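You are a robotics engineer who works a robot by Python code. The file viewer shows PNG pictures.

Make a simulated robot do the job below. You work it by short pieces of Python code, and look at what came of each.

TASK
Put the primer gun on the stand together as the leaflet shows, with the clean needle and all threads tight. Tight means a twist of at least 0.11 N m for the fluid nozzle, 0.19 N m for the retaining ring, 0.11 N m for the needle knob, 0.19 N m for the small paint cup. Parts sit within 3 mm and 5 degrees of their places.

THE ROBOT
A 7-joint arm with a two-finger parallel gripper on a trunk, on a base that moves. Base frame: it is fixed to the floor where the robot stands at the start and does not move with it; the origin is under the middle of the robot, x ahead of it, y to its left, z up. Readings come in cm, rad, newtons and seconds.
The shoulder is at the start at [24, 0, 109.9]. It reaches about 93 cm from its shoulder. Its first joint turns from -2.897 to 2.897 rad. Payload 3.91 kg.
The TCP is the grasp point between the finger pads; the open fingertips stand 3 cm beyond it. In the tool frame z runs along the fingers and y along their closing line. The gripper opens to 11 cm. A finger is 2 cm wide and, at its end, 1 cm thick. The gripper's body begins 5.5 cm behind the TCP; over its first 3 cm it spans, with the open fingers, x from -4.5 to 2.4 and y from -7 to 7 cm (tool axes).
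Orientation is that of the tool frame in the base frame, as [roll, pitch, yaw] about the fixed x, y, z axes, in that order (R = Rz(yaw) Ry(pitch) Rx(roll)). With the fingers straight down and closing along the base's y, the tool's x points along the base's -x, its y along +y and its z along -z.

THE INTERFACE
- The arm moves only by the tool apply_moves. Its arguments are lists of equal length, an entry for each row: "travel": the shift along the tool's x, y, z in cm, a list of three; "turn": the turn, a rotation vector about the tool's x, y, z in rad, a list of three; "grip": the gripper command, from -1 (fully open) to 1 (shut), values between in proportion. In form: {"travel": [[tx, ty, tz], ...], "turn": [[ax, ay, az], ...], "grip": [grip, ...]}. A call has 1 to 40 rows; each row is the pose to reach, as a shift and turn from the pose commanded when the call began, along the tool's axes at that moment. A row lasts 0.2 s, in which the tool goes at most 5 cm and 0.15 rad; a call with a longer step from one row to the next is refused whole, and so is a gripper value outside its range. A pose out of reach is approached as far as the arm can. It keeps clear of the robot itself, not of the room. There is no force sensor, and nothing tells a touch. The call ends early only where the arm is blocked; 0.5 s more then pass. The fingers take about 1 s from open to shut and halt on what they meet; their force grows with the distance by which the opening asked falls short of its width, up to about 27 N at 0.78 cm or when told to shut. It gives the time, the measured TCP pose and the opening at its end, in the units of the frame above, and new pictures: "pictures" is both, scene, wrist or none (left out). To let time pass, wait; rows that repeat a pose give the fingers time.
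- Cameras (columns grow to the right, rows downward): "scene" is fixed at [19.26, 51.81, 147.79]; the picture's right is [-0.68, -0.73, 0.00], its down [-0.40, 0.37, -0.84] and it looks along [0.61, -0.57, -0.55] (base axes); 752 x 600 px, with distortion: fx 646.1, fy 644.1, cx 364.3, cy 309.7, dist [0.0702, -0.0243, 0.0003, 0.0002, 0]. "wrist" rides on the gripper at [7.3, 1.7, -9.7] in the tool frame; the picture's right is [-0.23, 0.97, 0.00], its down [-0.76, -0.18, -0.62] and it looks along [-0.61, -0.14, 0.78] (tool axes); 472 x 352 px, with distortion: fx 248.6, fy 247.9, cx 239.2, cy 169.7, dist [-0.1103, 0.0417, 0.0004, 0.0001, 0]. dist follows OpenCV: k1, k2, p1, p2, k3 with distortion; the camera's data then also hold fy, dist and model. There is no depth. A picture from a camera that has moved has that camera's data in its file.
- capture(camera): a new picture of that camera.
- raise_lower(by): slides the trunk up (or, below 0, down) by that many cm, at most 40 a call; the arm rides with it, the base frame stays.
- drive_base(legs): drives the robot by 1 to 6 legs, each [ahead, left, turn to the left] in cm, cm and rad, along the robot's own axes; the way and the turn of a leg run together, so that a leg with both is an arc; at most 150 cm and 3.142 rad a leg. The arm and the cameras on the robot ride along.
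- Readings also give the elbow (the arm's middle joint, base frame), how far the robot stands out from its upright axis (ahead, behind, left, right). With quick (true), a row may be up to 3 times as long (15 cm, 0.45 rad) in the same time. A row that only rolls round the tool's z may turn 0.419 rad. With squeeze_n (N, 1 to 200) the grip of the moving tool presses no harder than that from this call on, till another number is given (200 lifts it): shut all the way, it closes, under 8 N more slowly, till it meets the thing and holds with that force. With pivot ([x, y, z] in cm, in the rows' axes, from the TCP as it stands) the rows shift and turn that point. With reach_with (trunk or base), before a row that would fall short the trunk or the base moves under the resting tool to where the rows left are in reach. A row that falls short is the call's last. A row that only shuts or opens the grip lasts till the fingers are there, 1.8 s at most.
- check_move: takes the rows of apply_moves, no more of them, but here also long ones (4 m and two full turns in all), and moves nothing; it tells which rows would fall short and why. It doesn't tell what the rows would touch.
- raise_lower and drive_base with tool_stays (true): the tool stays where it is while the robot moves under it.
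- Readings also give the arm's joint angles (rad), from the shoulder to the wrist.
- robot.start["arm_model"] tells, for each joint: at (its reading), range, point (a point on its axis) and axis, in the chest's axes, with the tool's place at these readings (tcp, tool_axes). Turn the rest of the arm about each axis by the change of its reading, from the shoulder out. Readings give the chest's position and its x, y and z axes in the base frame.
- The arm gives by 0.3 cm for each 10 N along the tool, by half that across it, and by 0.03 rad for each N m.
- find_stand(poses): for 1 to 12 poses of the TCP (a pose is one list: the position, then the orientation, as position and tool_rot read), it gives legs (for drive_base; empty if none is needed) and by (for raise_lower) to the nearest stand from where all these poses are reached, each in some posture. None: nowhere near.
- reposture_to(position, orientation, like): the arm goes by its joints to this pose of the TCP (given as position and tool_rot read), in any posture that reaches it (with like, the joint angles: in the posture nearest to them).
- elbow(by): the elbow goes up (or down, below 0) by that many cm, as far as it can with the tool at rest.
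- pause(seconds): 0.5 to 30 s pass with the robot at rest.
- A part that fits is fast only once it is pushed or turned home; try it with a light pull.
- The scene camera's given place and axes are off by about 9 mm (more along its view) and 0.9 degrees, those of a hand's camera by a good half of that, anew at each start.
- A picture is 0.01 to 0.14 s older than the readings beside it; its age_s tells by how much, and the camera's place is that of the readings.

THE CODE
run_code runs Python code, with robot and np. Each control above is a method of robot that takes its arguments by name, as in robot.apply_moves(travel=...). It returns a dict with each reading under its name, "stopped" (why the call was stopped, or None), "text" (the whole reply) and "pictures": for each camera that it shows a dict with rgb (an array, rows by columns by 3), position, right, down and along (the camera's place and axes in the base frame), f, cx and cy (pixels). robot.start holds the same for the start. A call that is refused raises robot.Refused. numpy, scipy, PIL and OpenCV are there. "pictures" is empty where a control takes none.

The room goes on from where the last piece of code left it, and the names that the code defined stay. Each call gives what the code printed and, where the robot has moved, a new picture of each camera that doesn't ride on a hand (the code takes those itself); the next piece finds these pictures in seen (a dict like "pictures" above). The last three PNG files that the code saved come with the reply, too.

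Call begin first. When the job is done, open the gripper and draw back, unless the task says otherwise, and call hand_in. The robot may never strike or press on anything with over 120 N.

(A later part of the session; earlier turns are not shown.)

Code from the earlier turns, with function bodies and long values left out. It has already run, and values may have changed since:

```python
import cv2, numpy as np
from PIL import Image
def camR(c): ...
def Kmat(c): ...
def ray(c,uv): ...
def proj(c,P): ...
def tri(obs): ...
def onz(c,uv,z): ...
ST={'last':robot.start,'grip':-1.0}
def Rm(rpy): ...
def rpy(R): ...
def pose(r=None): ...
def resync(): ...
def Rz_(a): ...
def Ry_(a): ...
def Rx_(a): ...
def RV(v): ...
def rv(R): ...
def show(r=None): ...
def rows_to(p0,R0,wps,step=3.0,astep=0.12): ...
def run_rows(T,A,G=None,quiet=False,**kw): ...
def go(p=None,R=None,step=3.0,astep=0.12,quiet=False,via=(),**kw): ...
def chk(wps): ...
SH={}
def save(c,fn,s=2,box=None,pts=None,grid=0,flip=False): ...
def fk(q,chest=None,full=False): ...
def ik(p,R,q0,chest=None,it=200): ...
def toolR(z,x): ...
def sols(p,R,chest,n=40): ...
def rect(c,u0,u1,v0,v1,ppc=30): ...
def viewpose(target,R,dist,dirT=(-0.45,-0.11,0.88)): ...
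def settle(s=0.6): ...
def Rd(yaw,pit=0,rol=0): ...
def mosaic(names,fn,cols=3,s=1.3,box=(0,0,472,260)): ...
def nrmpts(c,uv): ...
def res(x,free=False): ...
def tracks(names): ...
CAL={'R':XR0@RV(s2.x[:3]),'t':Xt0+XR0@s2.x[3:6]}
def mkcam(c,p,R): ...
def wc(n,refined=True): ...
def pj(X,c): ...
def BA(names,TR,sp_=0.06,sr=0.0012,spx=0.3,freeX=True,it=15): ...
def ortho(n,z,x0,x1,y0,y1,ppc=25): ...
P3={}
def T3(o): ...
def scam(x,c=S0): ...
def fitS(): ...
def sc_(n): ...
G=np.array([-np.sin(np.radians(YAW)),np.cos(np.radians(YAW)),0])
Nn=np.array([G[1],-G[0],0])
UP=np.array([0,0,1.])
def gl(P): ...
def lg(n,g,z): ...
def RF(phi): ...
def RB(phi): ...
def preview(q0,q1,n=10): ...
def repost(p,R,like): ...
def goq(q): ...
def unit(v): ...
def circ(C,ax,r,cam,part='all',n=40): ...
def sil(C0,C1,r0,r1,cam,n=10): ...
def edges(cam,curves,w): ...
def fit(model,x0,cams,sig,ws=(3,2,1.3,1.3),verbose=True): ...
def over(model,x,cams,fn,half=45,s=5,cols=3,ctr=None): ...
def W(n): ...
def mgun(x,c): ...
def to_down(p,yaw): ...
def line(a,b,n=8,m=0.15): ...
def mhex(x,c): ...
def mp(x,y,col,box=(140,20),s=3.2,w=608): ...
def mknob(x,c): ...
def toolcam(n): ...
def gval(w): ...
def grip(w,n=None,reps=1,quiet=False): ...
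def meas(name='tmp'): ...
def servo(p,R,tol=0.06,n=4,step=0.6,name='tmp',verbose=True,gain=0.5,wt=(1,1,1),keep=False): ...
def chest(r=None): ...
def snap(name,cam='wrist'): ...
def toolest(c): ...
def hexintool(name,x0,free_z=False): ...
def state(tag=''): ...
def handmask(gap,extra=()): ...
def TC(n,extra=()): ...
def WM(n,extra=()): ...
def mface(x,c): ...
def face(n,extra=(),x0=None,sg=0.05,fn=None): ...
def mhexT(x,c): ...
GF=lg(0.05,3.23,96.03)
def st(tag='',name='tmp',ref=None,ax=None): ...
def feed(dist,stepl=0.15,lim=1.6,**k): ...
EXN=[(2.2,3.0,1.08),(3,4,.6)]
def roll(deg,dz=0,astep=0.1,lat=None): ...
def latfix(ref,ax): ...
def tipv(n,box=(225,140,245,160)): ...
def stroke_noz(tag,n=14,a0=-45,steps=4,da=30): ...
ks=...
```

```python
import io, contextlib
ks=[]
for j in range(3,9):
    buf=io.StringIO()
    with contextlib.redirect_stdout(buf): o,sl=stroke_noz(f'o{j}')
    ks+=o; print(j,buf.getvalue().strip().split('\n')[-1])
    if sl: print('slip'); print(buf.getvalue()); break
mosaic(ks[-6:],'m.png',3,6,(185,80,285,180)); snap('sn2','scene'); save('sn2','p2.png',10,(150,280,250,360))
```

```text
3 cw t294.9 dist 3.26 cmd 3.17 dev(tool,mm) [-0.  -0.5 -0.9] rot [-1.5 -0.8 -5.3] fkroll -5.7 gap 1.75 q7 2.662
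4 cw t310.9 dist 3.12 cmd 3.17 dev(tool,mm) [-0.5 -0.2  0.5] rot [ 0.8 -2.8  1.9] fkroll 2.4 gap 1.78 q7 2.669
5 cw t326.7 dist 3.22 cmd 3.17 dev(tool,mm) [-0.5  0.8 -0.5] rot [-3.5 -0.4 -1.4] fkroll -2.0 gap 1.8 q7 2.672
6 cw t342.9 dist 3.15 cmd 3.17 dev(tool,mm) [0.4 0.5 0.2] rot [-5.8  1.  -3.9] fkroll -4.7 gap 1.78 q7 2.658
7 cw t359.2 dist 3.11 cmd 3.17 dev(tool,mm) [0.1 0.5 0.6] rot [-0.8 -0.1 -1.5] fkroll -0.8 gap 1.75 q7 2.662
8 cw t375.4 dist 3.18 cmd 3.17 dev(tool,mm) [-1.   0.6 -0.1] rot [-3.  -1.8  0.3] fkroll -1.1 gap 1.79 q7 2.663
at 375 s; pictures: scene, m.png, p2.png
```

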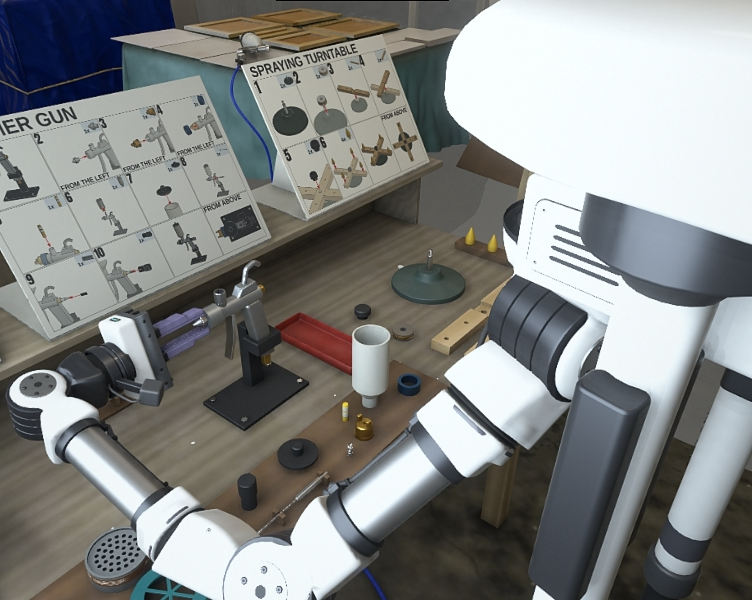

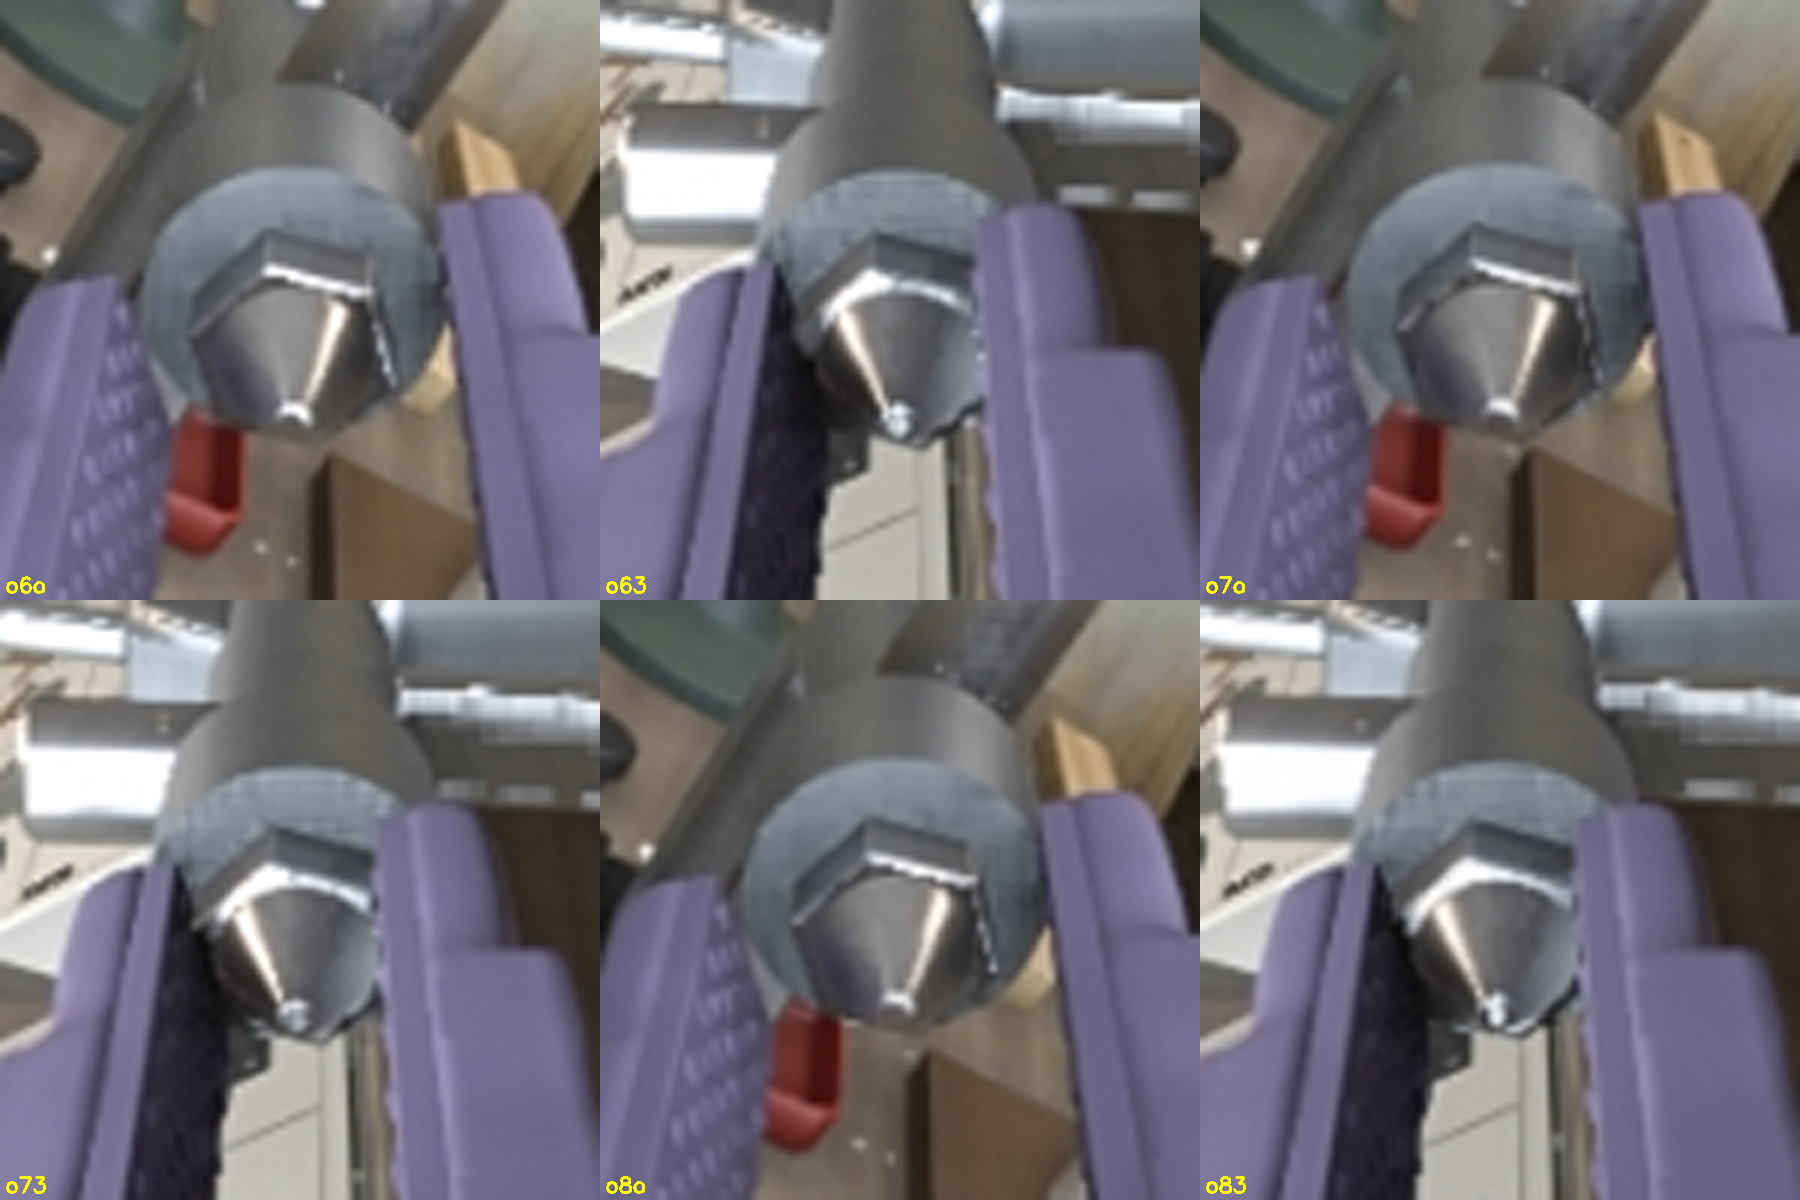

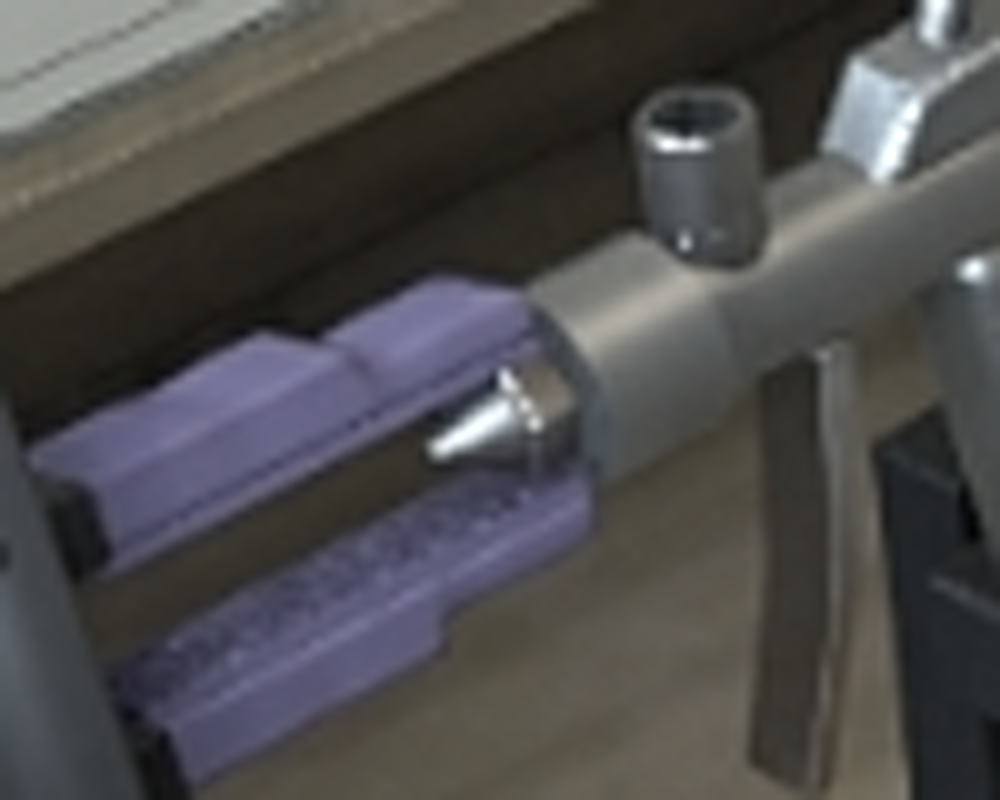

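```python
def nozh(n,h0=0.9,fn=None):
    x,_=face(n,EXN); c=WM(n); C=lg(*x); R=c['T'][1]
    def m(y,c):
        af=1.81; V=[af/np.sqrt(3)*(np.cos(y[1]+k*np.pi/3)*R[:,0]+np.sin(y[1]+k*np.pi/3)*R[:,1]) for k in range(-1,2)]
        return [line(C+(y[0]-0.7)*G+V[k],C+(y[0]-0.7)*G+V[k+1],8) for k in range(2)]+[circ(C+(y[0]+1.08)*G,G,.17,c,n=12)]
    y_=fit(m,[h0,0],[c],[.3,.2],verbose=False)
    if fn: over(m,y_,[c],fn,30,8)
    return y_
print([round(nozh(f'o{j}o',1.15-0.04*j)[0]-0.7,2) for j in range(9)])
ks=[]
for j in range(9,14):
    buf=io.StringIO()
    with contextlib.redirect_stdout(buf): o,sl=stroke_noz(f'o{j}')
    ks+=o; print(j,buf.getvalue().strip().split('\n')[-1],round(nozh(f'o{j}o',0.8,'p1.png')[0]-0.7,2))
    if sl: print('slip'); print(buf.getvalue()); break
mosaic(ks[-3:],'m.png',3,6,(185,80,285,180)); snap('sn3','scene'); save('sn3','p2.png',10,(150,280,250,360))
```

```text
[np.float64(0.39), np.float64(0.37), np.float64(0.34), np.float64(0.31), np.float64(0.26), np.float64(0.23), np.float64(0.21), np.float64(0.17), np.float64(0.14)]
9 cw t391.2 dist 3.32 cmd 3.17 dev(tool,mm) [-0.3 -0.  -1.5] rot [-1.2  3.7 -3.7] fkroll -4.5 gap 1.8 q7 2.656 0.12
10 cw t406.9 dist 3.09 cmd 3.17 dev(tool,mm) [-0.2  1.   0.8] rot [-9.9  0.6 -4.6] fkroll -4.8 gap 1.76 q7 2.656 0.1
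11 cw t417.0 dist 3.20 cmd 3.23 dev(tool,mm) [0.3 0.3 0.3] rot [ 2.5  2.5 -6.6] fkroll -6.3 gap 1.89 q7 1.246 0.04
slip
open t412.9 dist 3.13 cmd 3.25 dev(tool,mm) [0.9 0.3 1.2] rot [-2.5  1.1  0.6] fkroll 0.5 gap 2.98 q7 0.817
    [-0.035  0.027  3.146]
cw t417.0 dist 3.20 cmd 3.23 dev(tool,mm) [0.3 0.3 0.3] rot [ 2.5  2.5 -6.6] fkroll -6.3 gap 1.89 q7 1.246
at 417 s; pictures: scene, p1.png, m.png, p2.png
```

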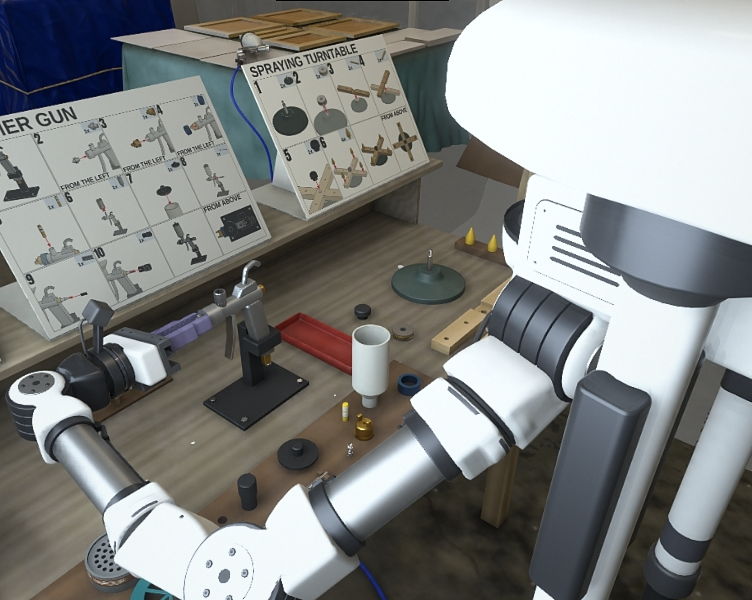

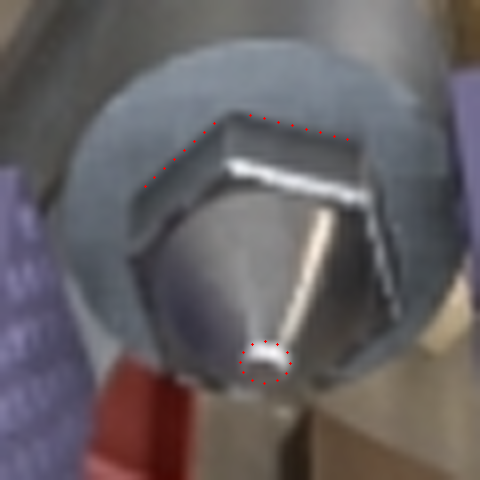

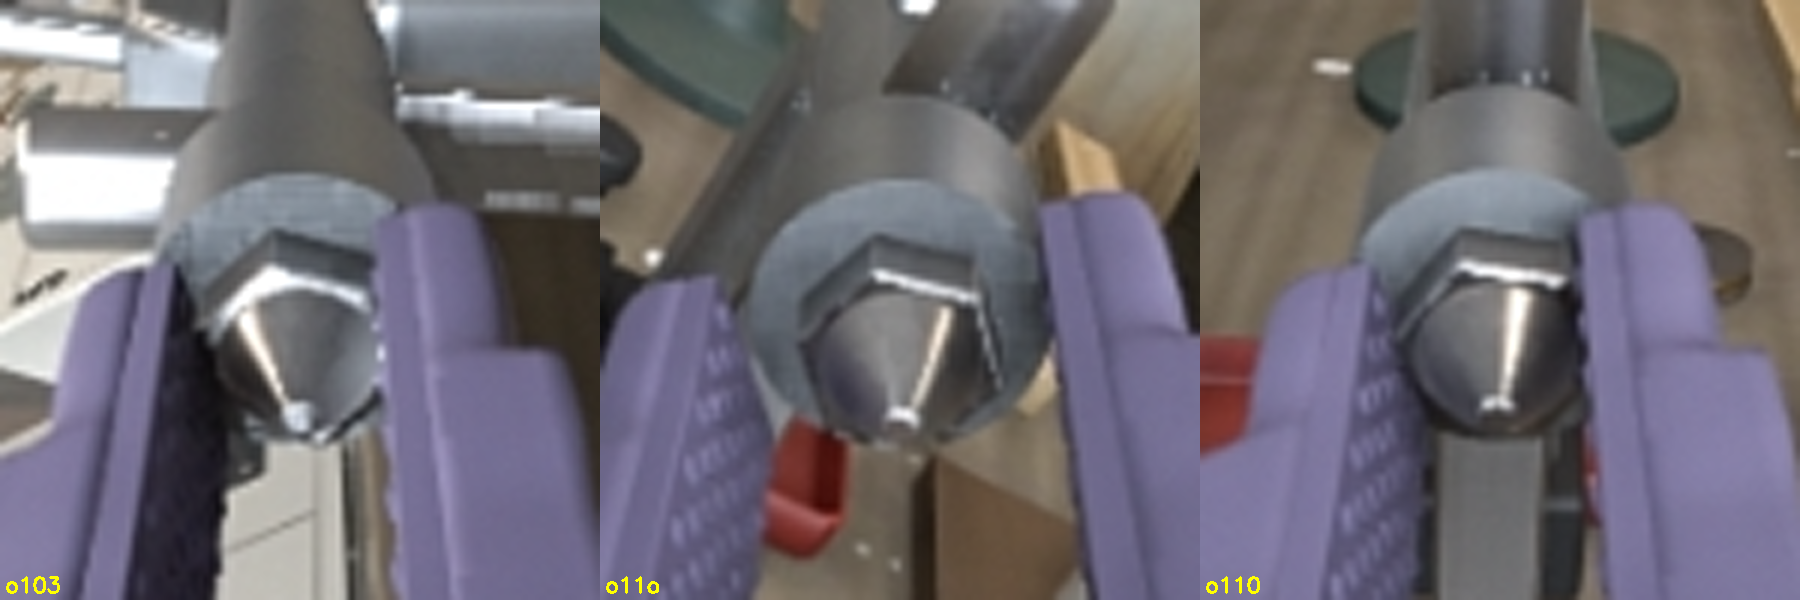

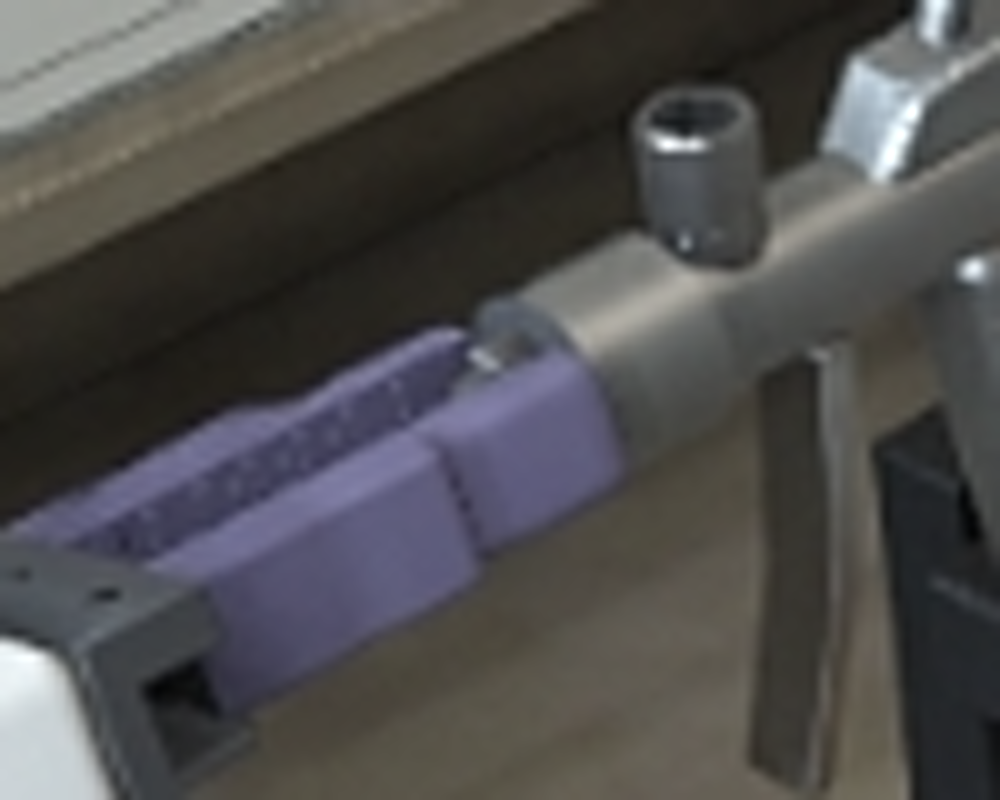

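```python
def hexang(n):
    y_=nozh(n,0.75); R=W(n)['T'][1]; phi=np.degrees(np.arctan2(R[:,0]@(-Nn),R[:,0]@UP)); return round(phi+np.degrees(y_[1]),1),round(y_[0]-0.7,2)
grip(3.0,quiet=True); go(GF+3.15*G,RF(-26),quiet=True); settle(); st('open','t0'); print(hexang('o11o'),hexang('t0'))
grip(0,n=22,quiet=True); st('closed')
for i in range(4):
    roll(6,astep=0.03); st('cw',f't{i+1}')
grip(3.0,quiet=True); go(GF+3.15*G,RF(-22),quiet=True); settle(); st('open','t5'); print(hexang('t5'))
mosaic([f't{i}' for i in range(6)],'m.png',3,6,(185,80,285,180))
```

```text
open t419.7 dist 3.04 cmd 3.15 dev(tool,mm) [-0.7  0.5  1.1] rot [-0.9  3.3  1.1] fkroll 0.4 gap 2.96 q7 1.1
(np.float64(-46.0), np.float64(0.04)) (np.float64(-26.5), np.float64(0.21))
closed t421.1 dist 3.06 cmd 3.15 dev(tool,mm) [-0.4  0.1  0.9] rot [-0.2  3.2  5.8] fkroll 5.4 gap 1.76 q7 1.103
cw t422.7 dist 3.09 cmd 3.15 dev(tool,mm) [-0.6  0.5  0.6] rot [ 3.5  2.7 -6. ] fkroll -6.4 gap 1.75 q7 1.18
cw t424.3 dist 3.11 cmd 3.15 dev(tool,mm) [-0.7  0.3  0.4] rot [ 3.6 -0.  -8.9] fkroll -10.0 gap 1.82 q7 1.265
cw t425.9 dist 3.10 cmd 3.15 dev(tool,mm) [-1.1  0.4  0.5] rot [ 0.4 -0.6 -6.9] fkroll -7.4 gap 1.86 q7 1.358
cw t428.1 dist 3.08 cmd 3.15 dev(tool,mm) [-1.   0.5  0.7] rot [ 2.9 -4.  -5.1] fkroll -5.7 gap 1.93 q7 1.447
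open t431.8 dist 3.10 cmd 3.15 dev(tool,mm) [-1.   0.8  0.5] rot [ 1.6 -0.3  2.4] fkroll 2.2 gap 3.03 q7 1.159
(np.float64(-17.6), np.float64(0.02))
at 432 s; pictures: scene, m.png
```

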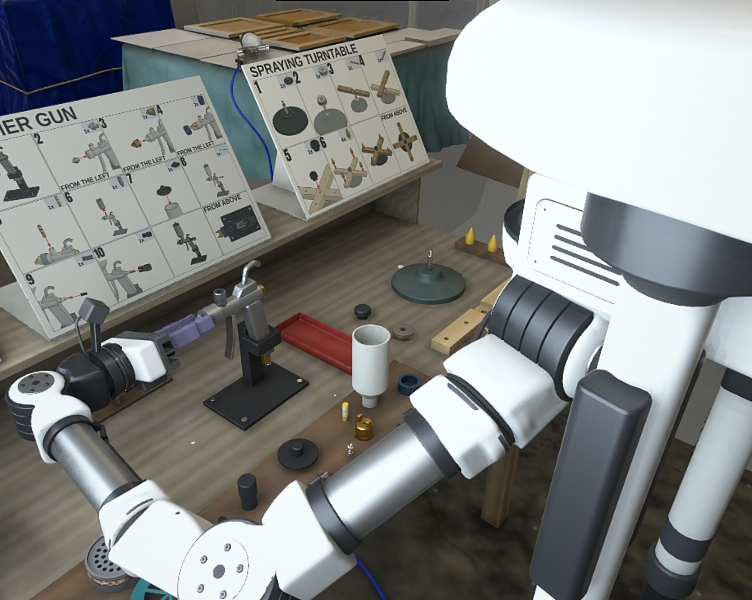

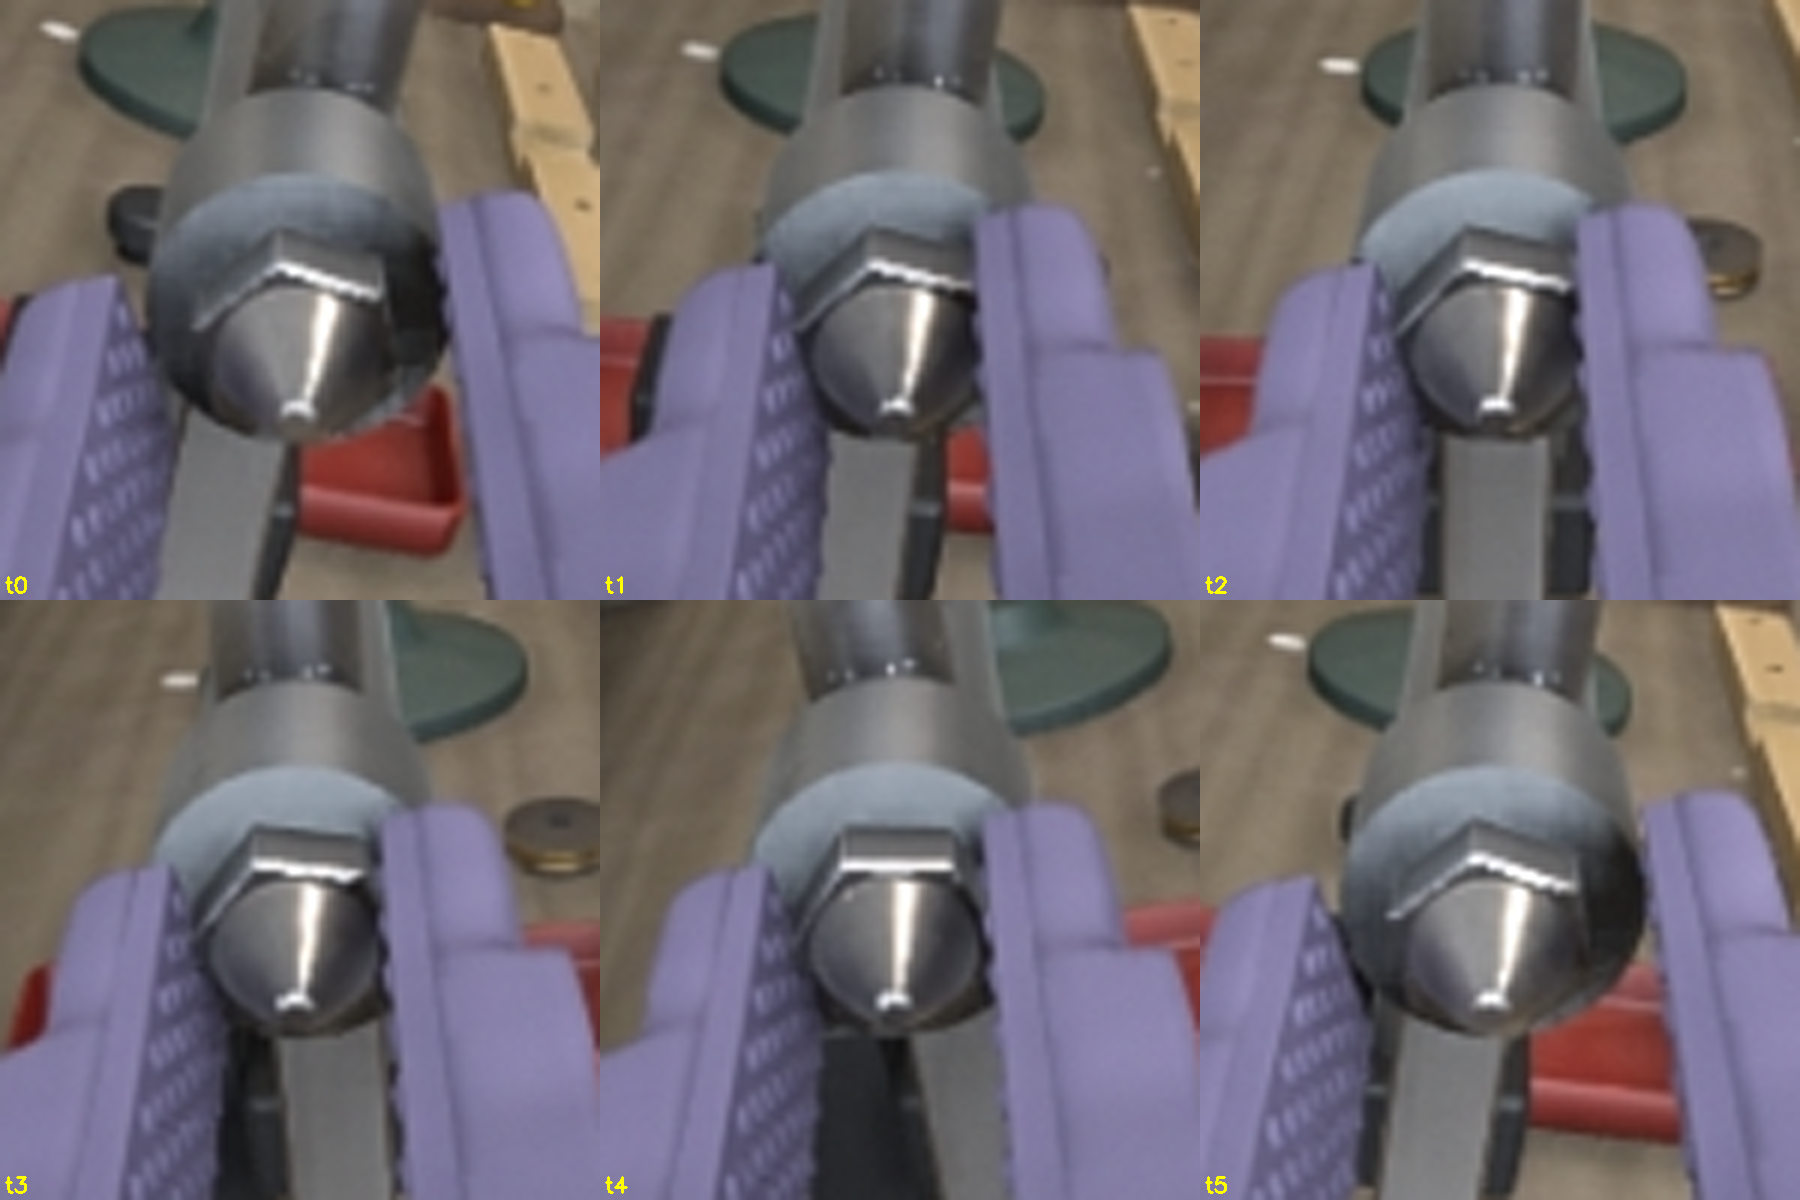

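```python
def boxpts(x,y,z,d=0.4):
    ax=[np.linspace(a,b,max(2,int((b-a)/d)+1)) for a,b in (x,y,z)]; P=np.stack(np.meshgrid(*ax),-1).reshape(-1,3)
    return P[(np.isin(P[:,0],x))|(np.isin(P[:,1],y))|(np.isin(P[:,2],z))]
def cylpts(r,z0,z1,d=0.5): return np.array([[r*np.cos(t),r*np.sin(t),z] for t in np.linspace(0,2*np.pi,int(6.3*r/d)+2) for z in np.linspace(z0,z1,int((z1-z0)/d)+2)])
_cam=CAL['t']+boxpts((-1.6,1.6),(-1.6,1.6),(-3.0,0.3))@CAL['R'].T
_stalk=np.array([np.array([3.4,0.8,-12.5])*(1-t)+np.array([8.2,1.9,-11])*t+o for t in np.linspace(0,1,10) for o in boxpts((-.6,.6),(-.6,.6),(-.6,.6),1)])
_body=np.r_[boxpts((-4.5,2.4),(-7,7),(-8.5,-5.5)),boxpts((-4.5,2.6),(-6.3,6.3),(-11,-8.5))]
_wrist=np.r_[cylpts(4.2,-17,-10.5),cylpts(5.5,-25,-16)]
def handpts(gap):
    f=[]
    for sg in (1,-1):
        f+=[boxpts((-1,1),(gap/2,gap/2+1.0),(0,3),0.25)*[1,sg,1],boxpts((-1,1),(gap/2,gap/2+1.6),(-5.5,0))*[1,sg,1]]
    return {'fing':np.concatenate(f),'body':_body,'cam':np.r_[_cam,_stalk],'wrist':_wrist}
OB={'cup':('v',75.7,-4.3,2.75,77.5,90.8),'ring':('v',74.2,-11.6,1.9,77.5,79.6),'cap':('v',71.0,1.84,1.45,77.5,81),'filter':('v',75.35,1.85,0.45,77.5,80.9),'spring':('v',69.1,6.4,0.45,77.5,80),
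'lid':('v',73.8,12.35,2.8,77.5,80.2),'knob':('v',71.39,22.45,1.2,77.5,82.4),'needle':('b',(-24,-20.5),(-5,10.2),(77.5,79.6)),
'gun':('b',(-1.6,1.6),(-10,3.25),(94.4,99.3)),'hook':('b',(-1,1),(-9.5,-3),(97,103.5)),'stand':('b',(-2.2,4.5),(-12,-1),(76,95)),'shelf':('b',(12.2,40),(-90,80),(91,94.3)),'leaf':('b',(14,40),(-90,80),(94,97)),
'resp':('b',(-6,9),(33,58),(76,87.5)),'rparts':('b',(-26,-8),(21,70),(76,81)),'table':('b',(-27,40),(-90,80),(70,76)),'board':('b',(-24.3,-12.4),(-26.6,18.5),(76,77.58))}
def sdf(o,P):
    if o[0]=='v': d=np.c_[np.hypot(P[:,0]-o[1],P[:,1]-o[2])-o[3],np.maximum(o[4]-P[:,2],P[:,2]-o[5])]
    else: L=gl(P); d=np.stack([np.maximum(o[k+1][0]-L[:,k],L[:,k]-o[k+1][1]) for k in range(3)],1)
    return np.linalg.norm(np.maximum(d,0),axis=1)+np.minimum(d.max(1),0)
def clear(wps,gap=None,skip=(),start=None,top=4,pr=True):
    gap=ST['last']['finger_gap'] if gap is None else gap; H_=handpts(gap); s=start or (ST['cp'],ST['cR'])
    T,A=rows_to(np.array(s[0],float),s[1],[(np.array(a,float),b) for a,b in wps],1.5,0.15); best={}
    for p,R in zip(T,A):
        for hn,Pp in H_.items():
            Pw=Pp@R.T+p
            for on,o in OB.items():
                if on in skip: continue
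                best[(hn,on)]=min(best.get((hn,on),99),sdf(o,Pw).min())
    b=sorted(best.items(),key=lambda a:a[1])[:top]
    if pr: print('clearance',[(k[0]+'-'+k[1],round(float(v),2)) for k,v in b])
    return b[0][1]
print(gl(P3['ntip']),gl(P3['ntail']),gl(P3['bc0']),gl(P3['bc2']),gl(P3['bolt1']))
OB['needle']=('b',(-23.2,-20.7),(-5,17),(77.5,79.6))
go(GF+10*G,RF(0),step=1.5,quiet=True); grip(6.5,n=30,quiet=True)
views=[('i1',[70.5,4,90],Rd(8)),('i2',[70.5,4,90],Rd(-82+360)),('i3',[70,3,90],Rd(188)),('i4',[69,2,95],Rd(98)),('i5',[73,-7,96],Rd(98)),('i6',[74,-8,96],Rd(188)),('i7',[74,-8,96],Rd(8))]
views=[views[i] for i in (3,4,5,2,1)]
wps=[(lg(-6,16,106),RF(0)),([72,18,103],Rd(98))]+[(p,R) for n,p,R in views]
clear(wps); chk(wps)
```

```text
[-21.888  16.673  79.385] [-21.89    2.109  79.285] [-24.312 -26.532  77.487] [-12.673  18.268  78.176] [ -3.201 -11.816  77.071]
clearance [('fing-cup', -0.18), ('wrist-resp', 4.28), ('body-cup', 4.7), ('body-shelf', 5.91)]
would fall short: row 7 (row 7: joint 4 at its end (1 is at the shoulder); short by 0.7 cm and 1.222 rad; another posture of the arm reaches the last pose; with reach_with the robot looks for a place from which the rows are in reach)
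at 435 s; pictures: scene
```

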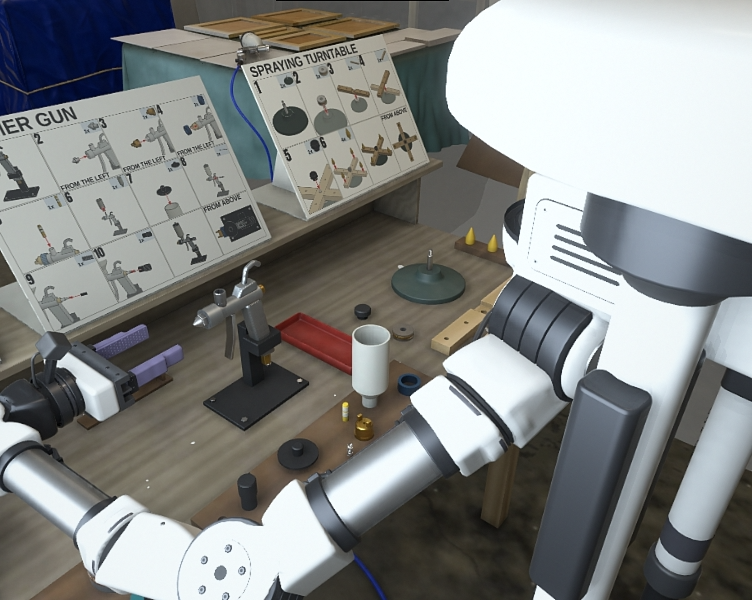

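```python
views=[('i1',[73,4,96],Rd(98)),('i2',[74,-8,96],Rd(98)),('i3',[75,-8,96],Rd(188)),('i4',[75,-8,96],Rd(8)),(None,[72,5,96],Rd(8)),('i5',[71.5,5,88],Rd(-40)),('i6',[71,5,88],Rd(50)),('i7',[71,5,88],Rd(190))]
wps=[(lg(-6,16,106),RF(0)),([73,18,103],Rd(98))]+[(p,R) for n,p,R in views]
cl=clear(wps); r=chk(wps)
if cl>1 and 'every row' in r['text']:
    for p,R in wps[:2]: go(p,R,quiet=True)
    for nm,p,R in views:
        go(p,R,step=2,astep=0.14,quiet=True)
        if ST['last']['stopped']: break
        if nm: settle(); state(nm); SH[nm]=SH['tmp']; print(ST['last']['joint angles'],ST['last']['elbow'])
    mosaic([v[0] for v in views if v[0]],'m.png',3,1.3)
```

```text
clearance [('fing-cup', 2.2), ('body-cup', 2.7), ('fing-cap', 4.0), ('fing-filter', 4.13)]
every row is in reach
i1 p [72.95  3.77 96.05] p-cmd(tool,mm) [ 2.2  0.8 -0.5] fk-cmd [ 2.7  0.8 -0.3] rot(mrad) [ 1.5 -1.6  0.9] gap 6.52 chest z 113.84
[-1.182, 1.869, 1.592, 2.424, 1.388, 1.335, 0.215] [57.79, 35.36, 124.54]
i2 p [73.88 -8.   95.95] p-cmd(tool,mm) [-0.1  1.1  0.5] fk-cmd [0.3 1.2 0.5] rot(mrad) [ 1.3 -2.4  0.7] gap 6.52 chest z 113.84
[-0.782, 1.883, 1.627, 2.318, 1.375, 1.323, -0.07] [67.88, 26.93, 124.48]
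i3 p [75.09 -8.03 95.89] p-cmd(tool,mm) [0.9 0.5 1.1] fk-cmd [1.1 0.3 1.9] rot(mrad) [-1.7 -2.6 -0.8] gap 6.52 chest z 113.77
[-0.777, 1.888, 1.641, 2.281, 1.367, 1.312, -1.607] [68.17, 26.65, 125.11]
i4 p [75.12 -7.83 96.05] p-cmd(tool,mm) [-1.4  1.5 -0.5] fk-cmd [-2.   2.3 -0.2] rot(mrad) [   4.4    5.4 1645.9] gap 6.52 chest z 113.91
[-0.735, 2.159, 1.785, 2.279, 1.203, 1.054, -3.014] [66.07, 22.91, 133.5]
i5 p [88.31 -5.27 88.07] p-cmd(tool,mm) [-194.8   29.4   -0.7] fk-cmd [-194.9   29.    -0.2] rot(mrad) [   9.1    1.2 1641.9] gap 6.52 chest z 113.97
[-0.672, 1.745, 1.848, 1.857, 1.468, 1.262, -1.944] [71.19, 24.26, 119.08]
i6 p [88.49 -4.85 87.92] p-cmd(tool,mm) [ -37.  -197.4    0.8] fk-cmd [ -36.9 -196.7    0.8] rot(mrad) [  11.1   19.4 1940.3] gap 6.52 chest z 113.92
[-0.435, 2.161, 2.311, 1.85, 0.991, 0.81, -3.009] [71.1, 15.88, 132.09]
i7 p [88.58 -4.75 87.88] p-cmd(tool,mm) [156.2 126.6   1.2] fk-cmd [156.  126.2   1. ] rot(mrad) [   16.3   -27.5 -1914.4] gap 6.52 chest z 113.92
[-0.442, 2.155, 2.307, 1.843, 0.981, 0.813, -3.009] [70.76, 15.99, 131.89]
at 460 s; pictures: scene, m.png
```

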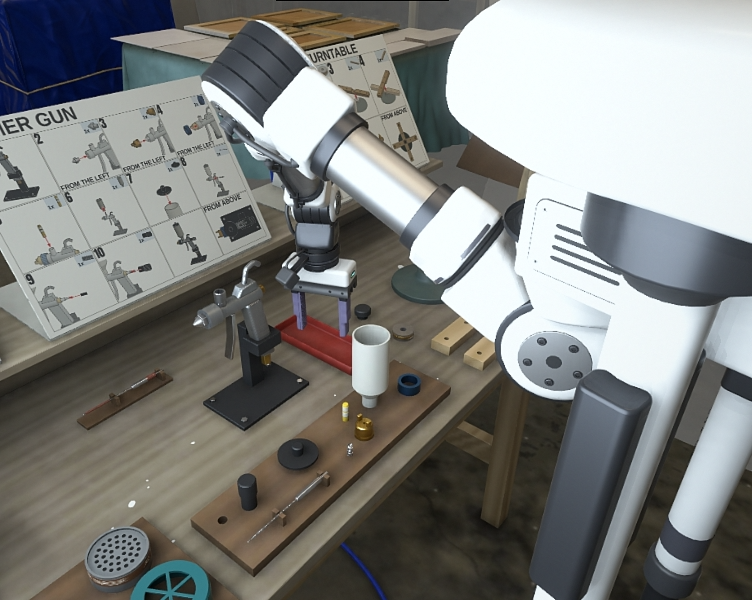

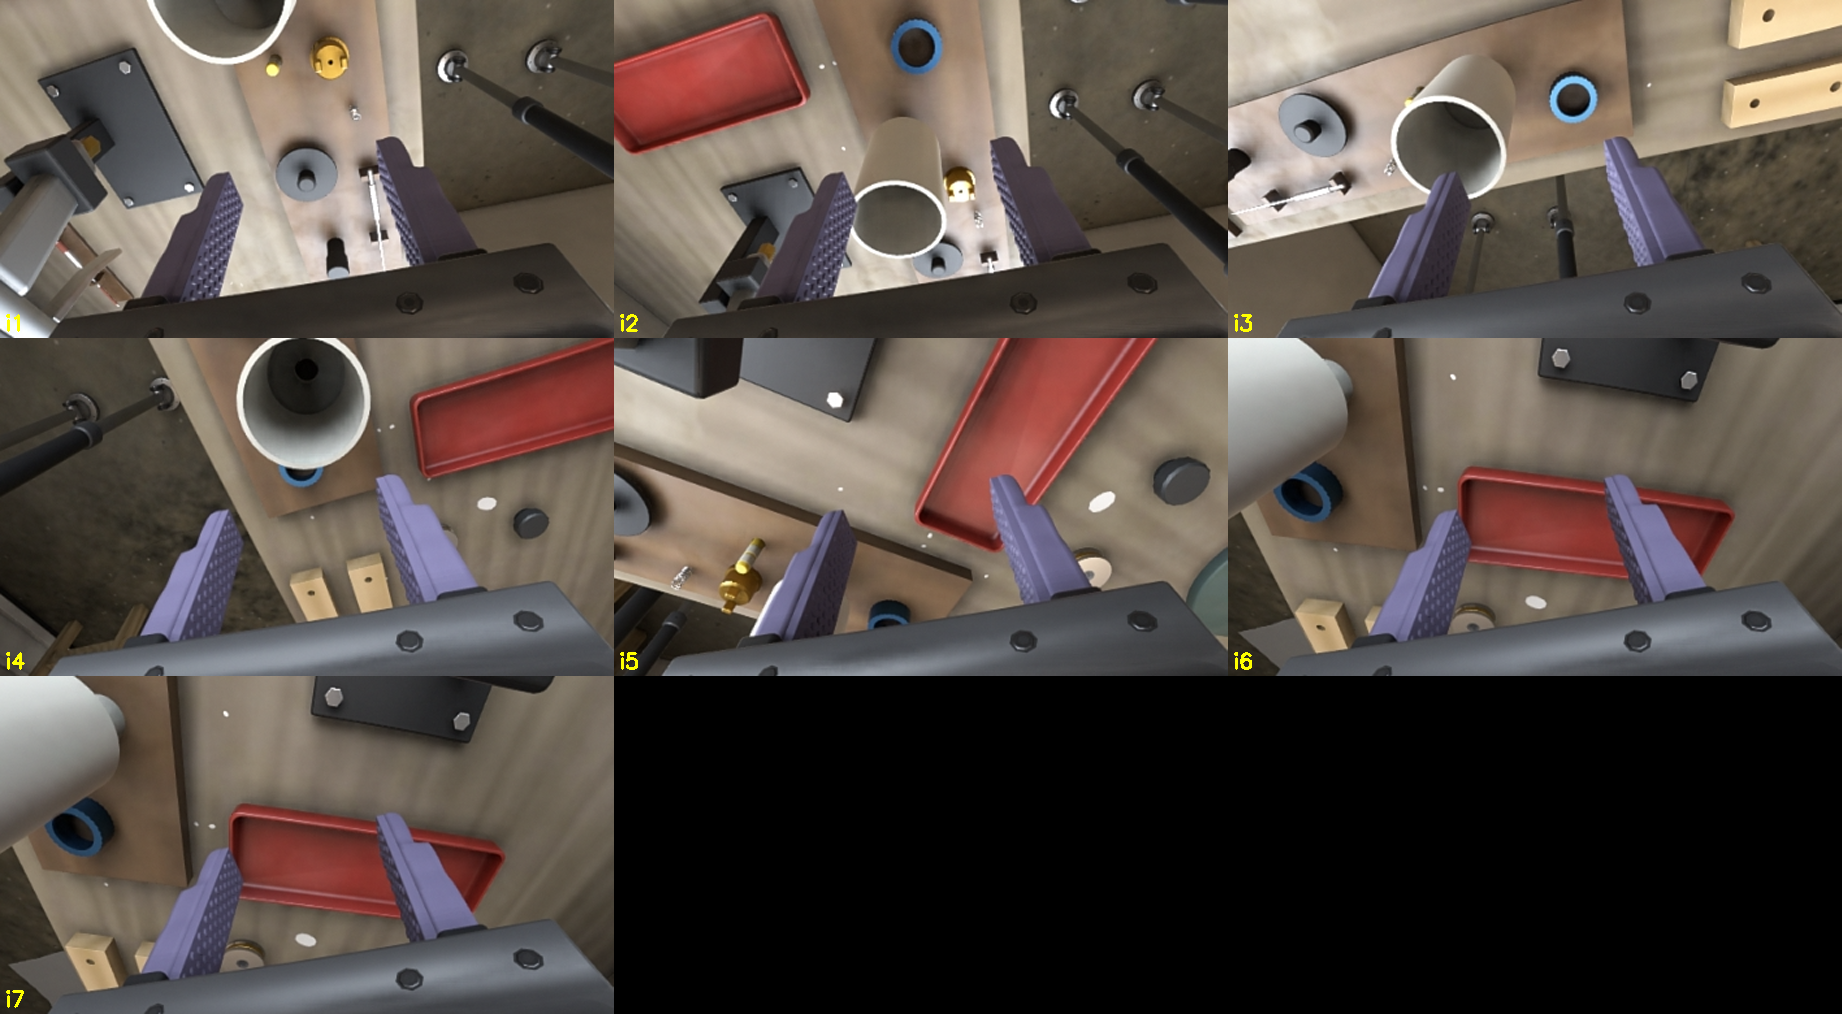

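```python
print(ST['last']['text'])
resync()
_run0=run_rows
class Short(Exception): pass
def run_rows(T,A,G=None,quiet=False,**kw):
    if G is None: G=[ST['grip']]*len(T)
    for k in range(0,len(T),40):
        r=_run0(T[k:k+40],A[k:k+40],G[k:k+40],quiet=True,**kw); p,R=pose(r)
        if r['stopped'] or np.linalg.norm(p-ST['cp'])>1.2 or np.linalg.norm(rv(R.T@ST['cR']))>0.05 or 'short' in r['text']:
            print(r['text']); resync(); raise Short('fell short or stopped')
    if not quiet: show()
    return r
_rows0=rows_to
def rows_to(p0,R0,wps,step=3.0,astep=0.12):
    R=R0
    for p1,R1 in wps:
        assert np.linalg.norm(rv(R.T@R1))<np.radians(172),'ambiguous turn'; R=R1
    return _rows0(p0,R0,wps,step,astep)
Ps={n:toolest(SH[n]) for n in ['i4','i5','i6','i7']}
for n,(p,R) in Ps.items():
    print(n,gl(p),'tilt',np.round(np.degrees(np.arccos(-R[2,2])),2),'yaw',np.round(np.degrees(np.arctan2(-R[1,0],-R[0,0])),1)); clear([(p,R)],start=(p,R))
p4,R4=Ps['i4']; pm=p4+R4@(Rd(8).T@(np.array([72,5,96.])-[75,-8,96])); print(pm)
clear([(pm,R4),Ps['i5'],Ps['i6'],Ps['i7']],start=Ps['i4'])
s=snap('sx','scene')
Image.fromarray(np.hstack([save('S0',None,4,(180,230,440,450)),save('sx',None,4,(180,230,440,450))])).save('p1.png')
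```

```text
time_s: 459.5
position: [88.63, -4.75, 87.84]
tool_rot: [-3.115, 0.002, 2.089]
finger_gap: 6.52
joint angles: [-0.442, 2.155, 2.307, 1.843, 0.981, 0.813, -3.009]
elbow: [70.76, 15.99, 131.89]
trunk travel left (down, up): [-65.5, 2.8]
robot x, y, heading: [17.12, 4.81, 0.004]
stands out: [77.7, 34.0, 34.0, 34.0]
chest position: [31.1, 5.01, 113.92]
chest axes: [[1.0, 0.0, 0.0], [0.0, 1.0, 0.0], [0.0, 0.0, 1.0]]
i4 [-17.557 -18.452  96.046] tilt 0.36 yaw -86.3
clearance [('fing-cup', 2.34), ('body-cup', 10.73), ('body-gun', 11.2), ('body-stand', 11.41)]
i5 [ -4.137 -17.845  88.075] tilt 0.47 yaw -134.1
clearance [('cam-stand', 2.03), ('body-stand', 2.66), ('body-cup', 3.36), ('cam-gun', 3.4)]
i6 [ -3.892 -17.462  87.92 ] tilt 1.09 yaw -61.2
clearance [('body-stand', 0.73), ('cam-gun', 1.24), ('cam-stand', 1.81), ('cam-hook', 1.88)]
i7 [ -3.796 -17.375  87.877] tilt 1.56 yaw -60.3
clearance [('body-stand', 0.51), ('cam-gun', 1.16), ('cam-stand', 1.71), ('cam-hook', 1.8)]
[88.308 -5.813 95.964]
clearance [('cam-gun', -1.27), ('cam-hook', -0.98), ('body-stand', 0.51), ('cam-stand', 1.61)]
at 460 s; pictures: none, as the robot has not moved
```

View /workdir/runs/start0/p1.png

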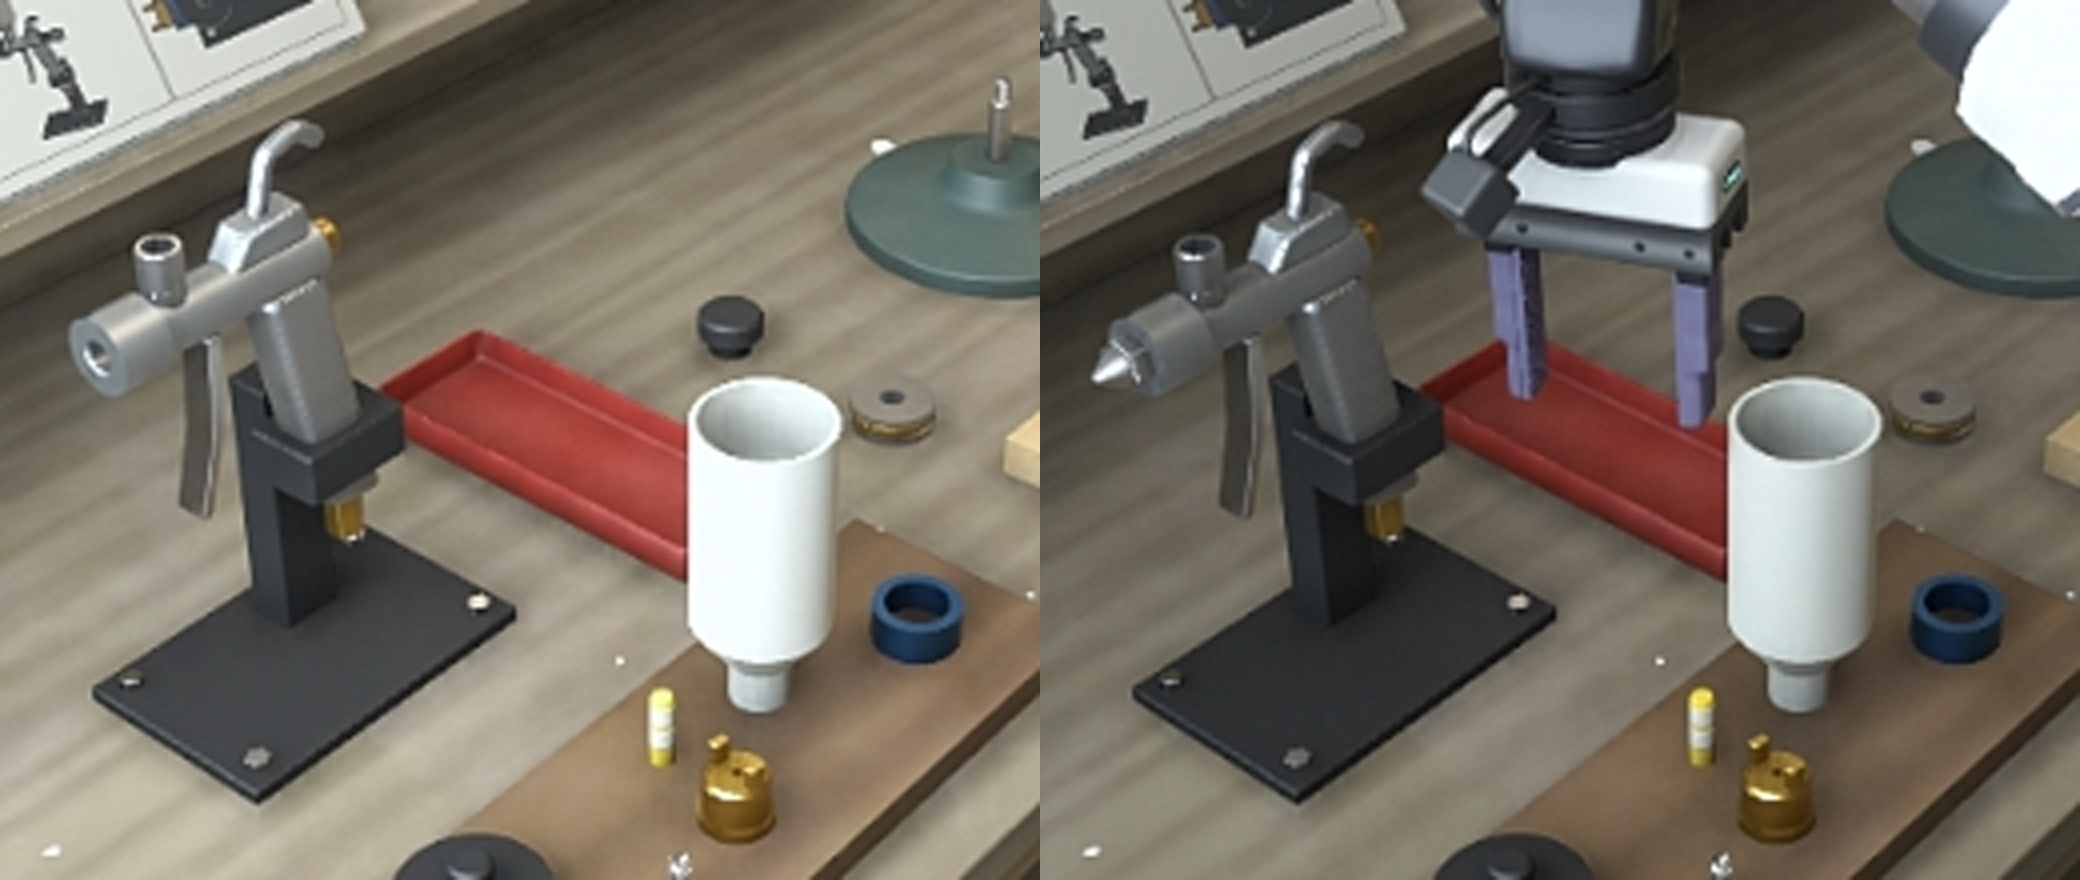

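```python
print('hook tip',gl(T3(dict(d1=(234.6,175.9),d2=(147.6,96.6)))[0]),'hook bend',gl(T3(dict(d1=(245,176.5),d2=(155,107)))[0]),'boss',gl(T3(dict(d1=(232.6,154.6),d2=(157.1,82.1)))[0]))
ht=gl(T3(dict(d1=(234.6,175.9),d2=(147.6,96.6)))[0]); bs=gl(T3(dict(d1=(232.6,154.6),d2=(157.1,82.1)))[0])
OB['hook']=('b',(-0.4,0.5),(ht[1]-0.4,-4),(99,103.0)); OB['gun']=('b',(-1.25,1.35),(bs[1]+0.8,3.25),(94.4,99.3)); OB['boss']=('b',(-0.7,0.8),(bs[1]-0.2,bs[1]+1),(95.3,96.8)); OB['stand']=('b',(-2.2,4.5),(-10.5,-1),(76,90.5))
clear([(pm,R4),Ps['i5'],Ps['i6'],Ps['i7']],start=Ps['i4'])
p,R=ST['cp'].copy(),ST['cR'].copy()
wps=[(p-3*G+[0,0,1],Rd(-75)),(p-4*G+[0,0,20],Rd(-75)),([77,-4,104],Rd(-150)),([73,4,98],Rd(150))]
clear(wps); chk(wps)
```

```text
hook tip [  0.031  -7.788 100.459] hook bend [  0.618  -6.71  100.38 ] boss [ 0.221 -8.047 95.794]
clearance [('cam-hook', -0.24), ('cam-gun', -0.02), ('cam-boss', 0.77), ('fing-cup', 2.23)]
clearance [('cam-gun', 1.23), ('cam-hook', 1.35), ('cam-boss', 2.0), ('body-cup', 4.55)]
every row is in reach
at 460 s; pictures: scene
```

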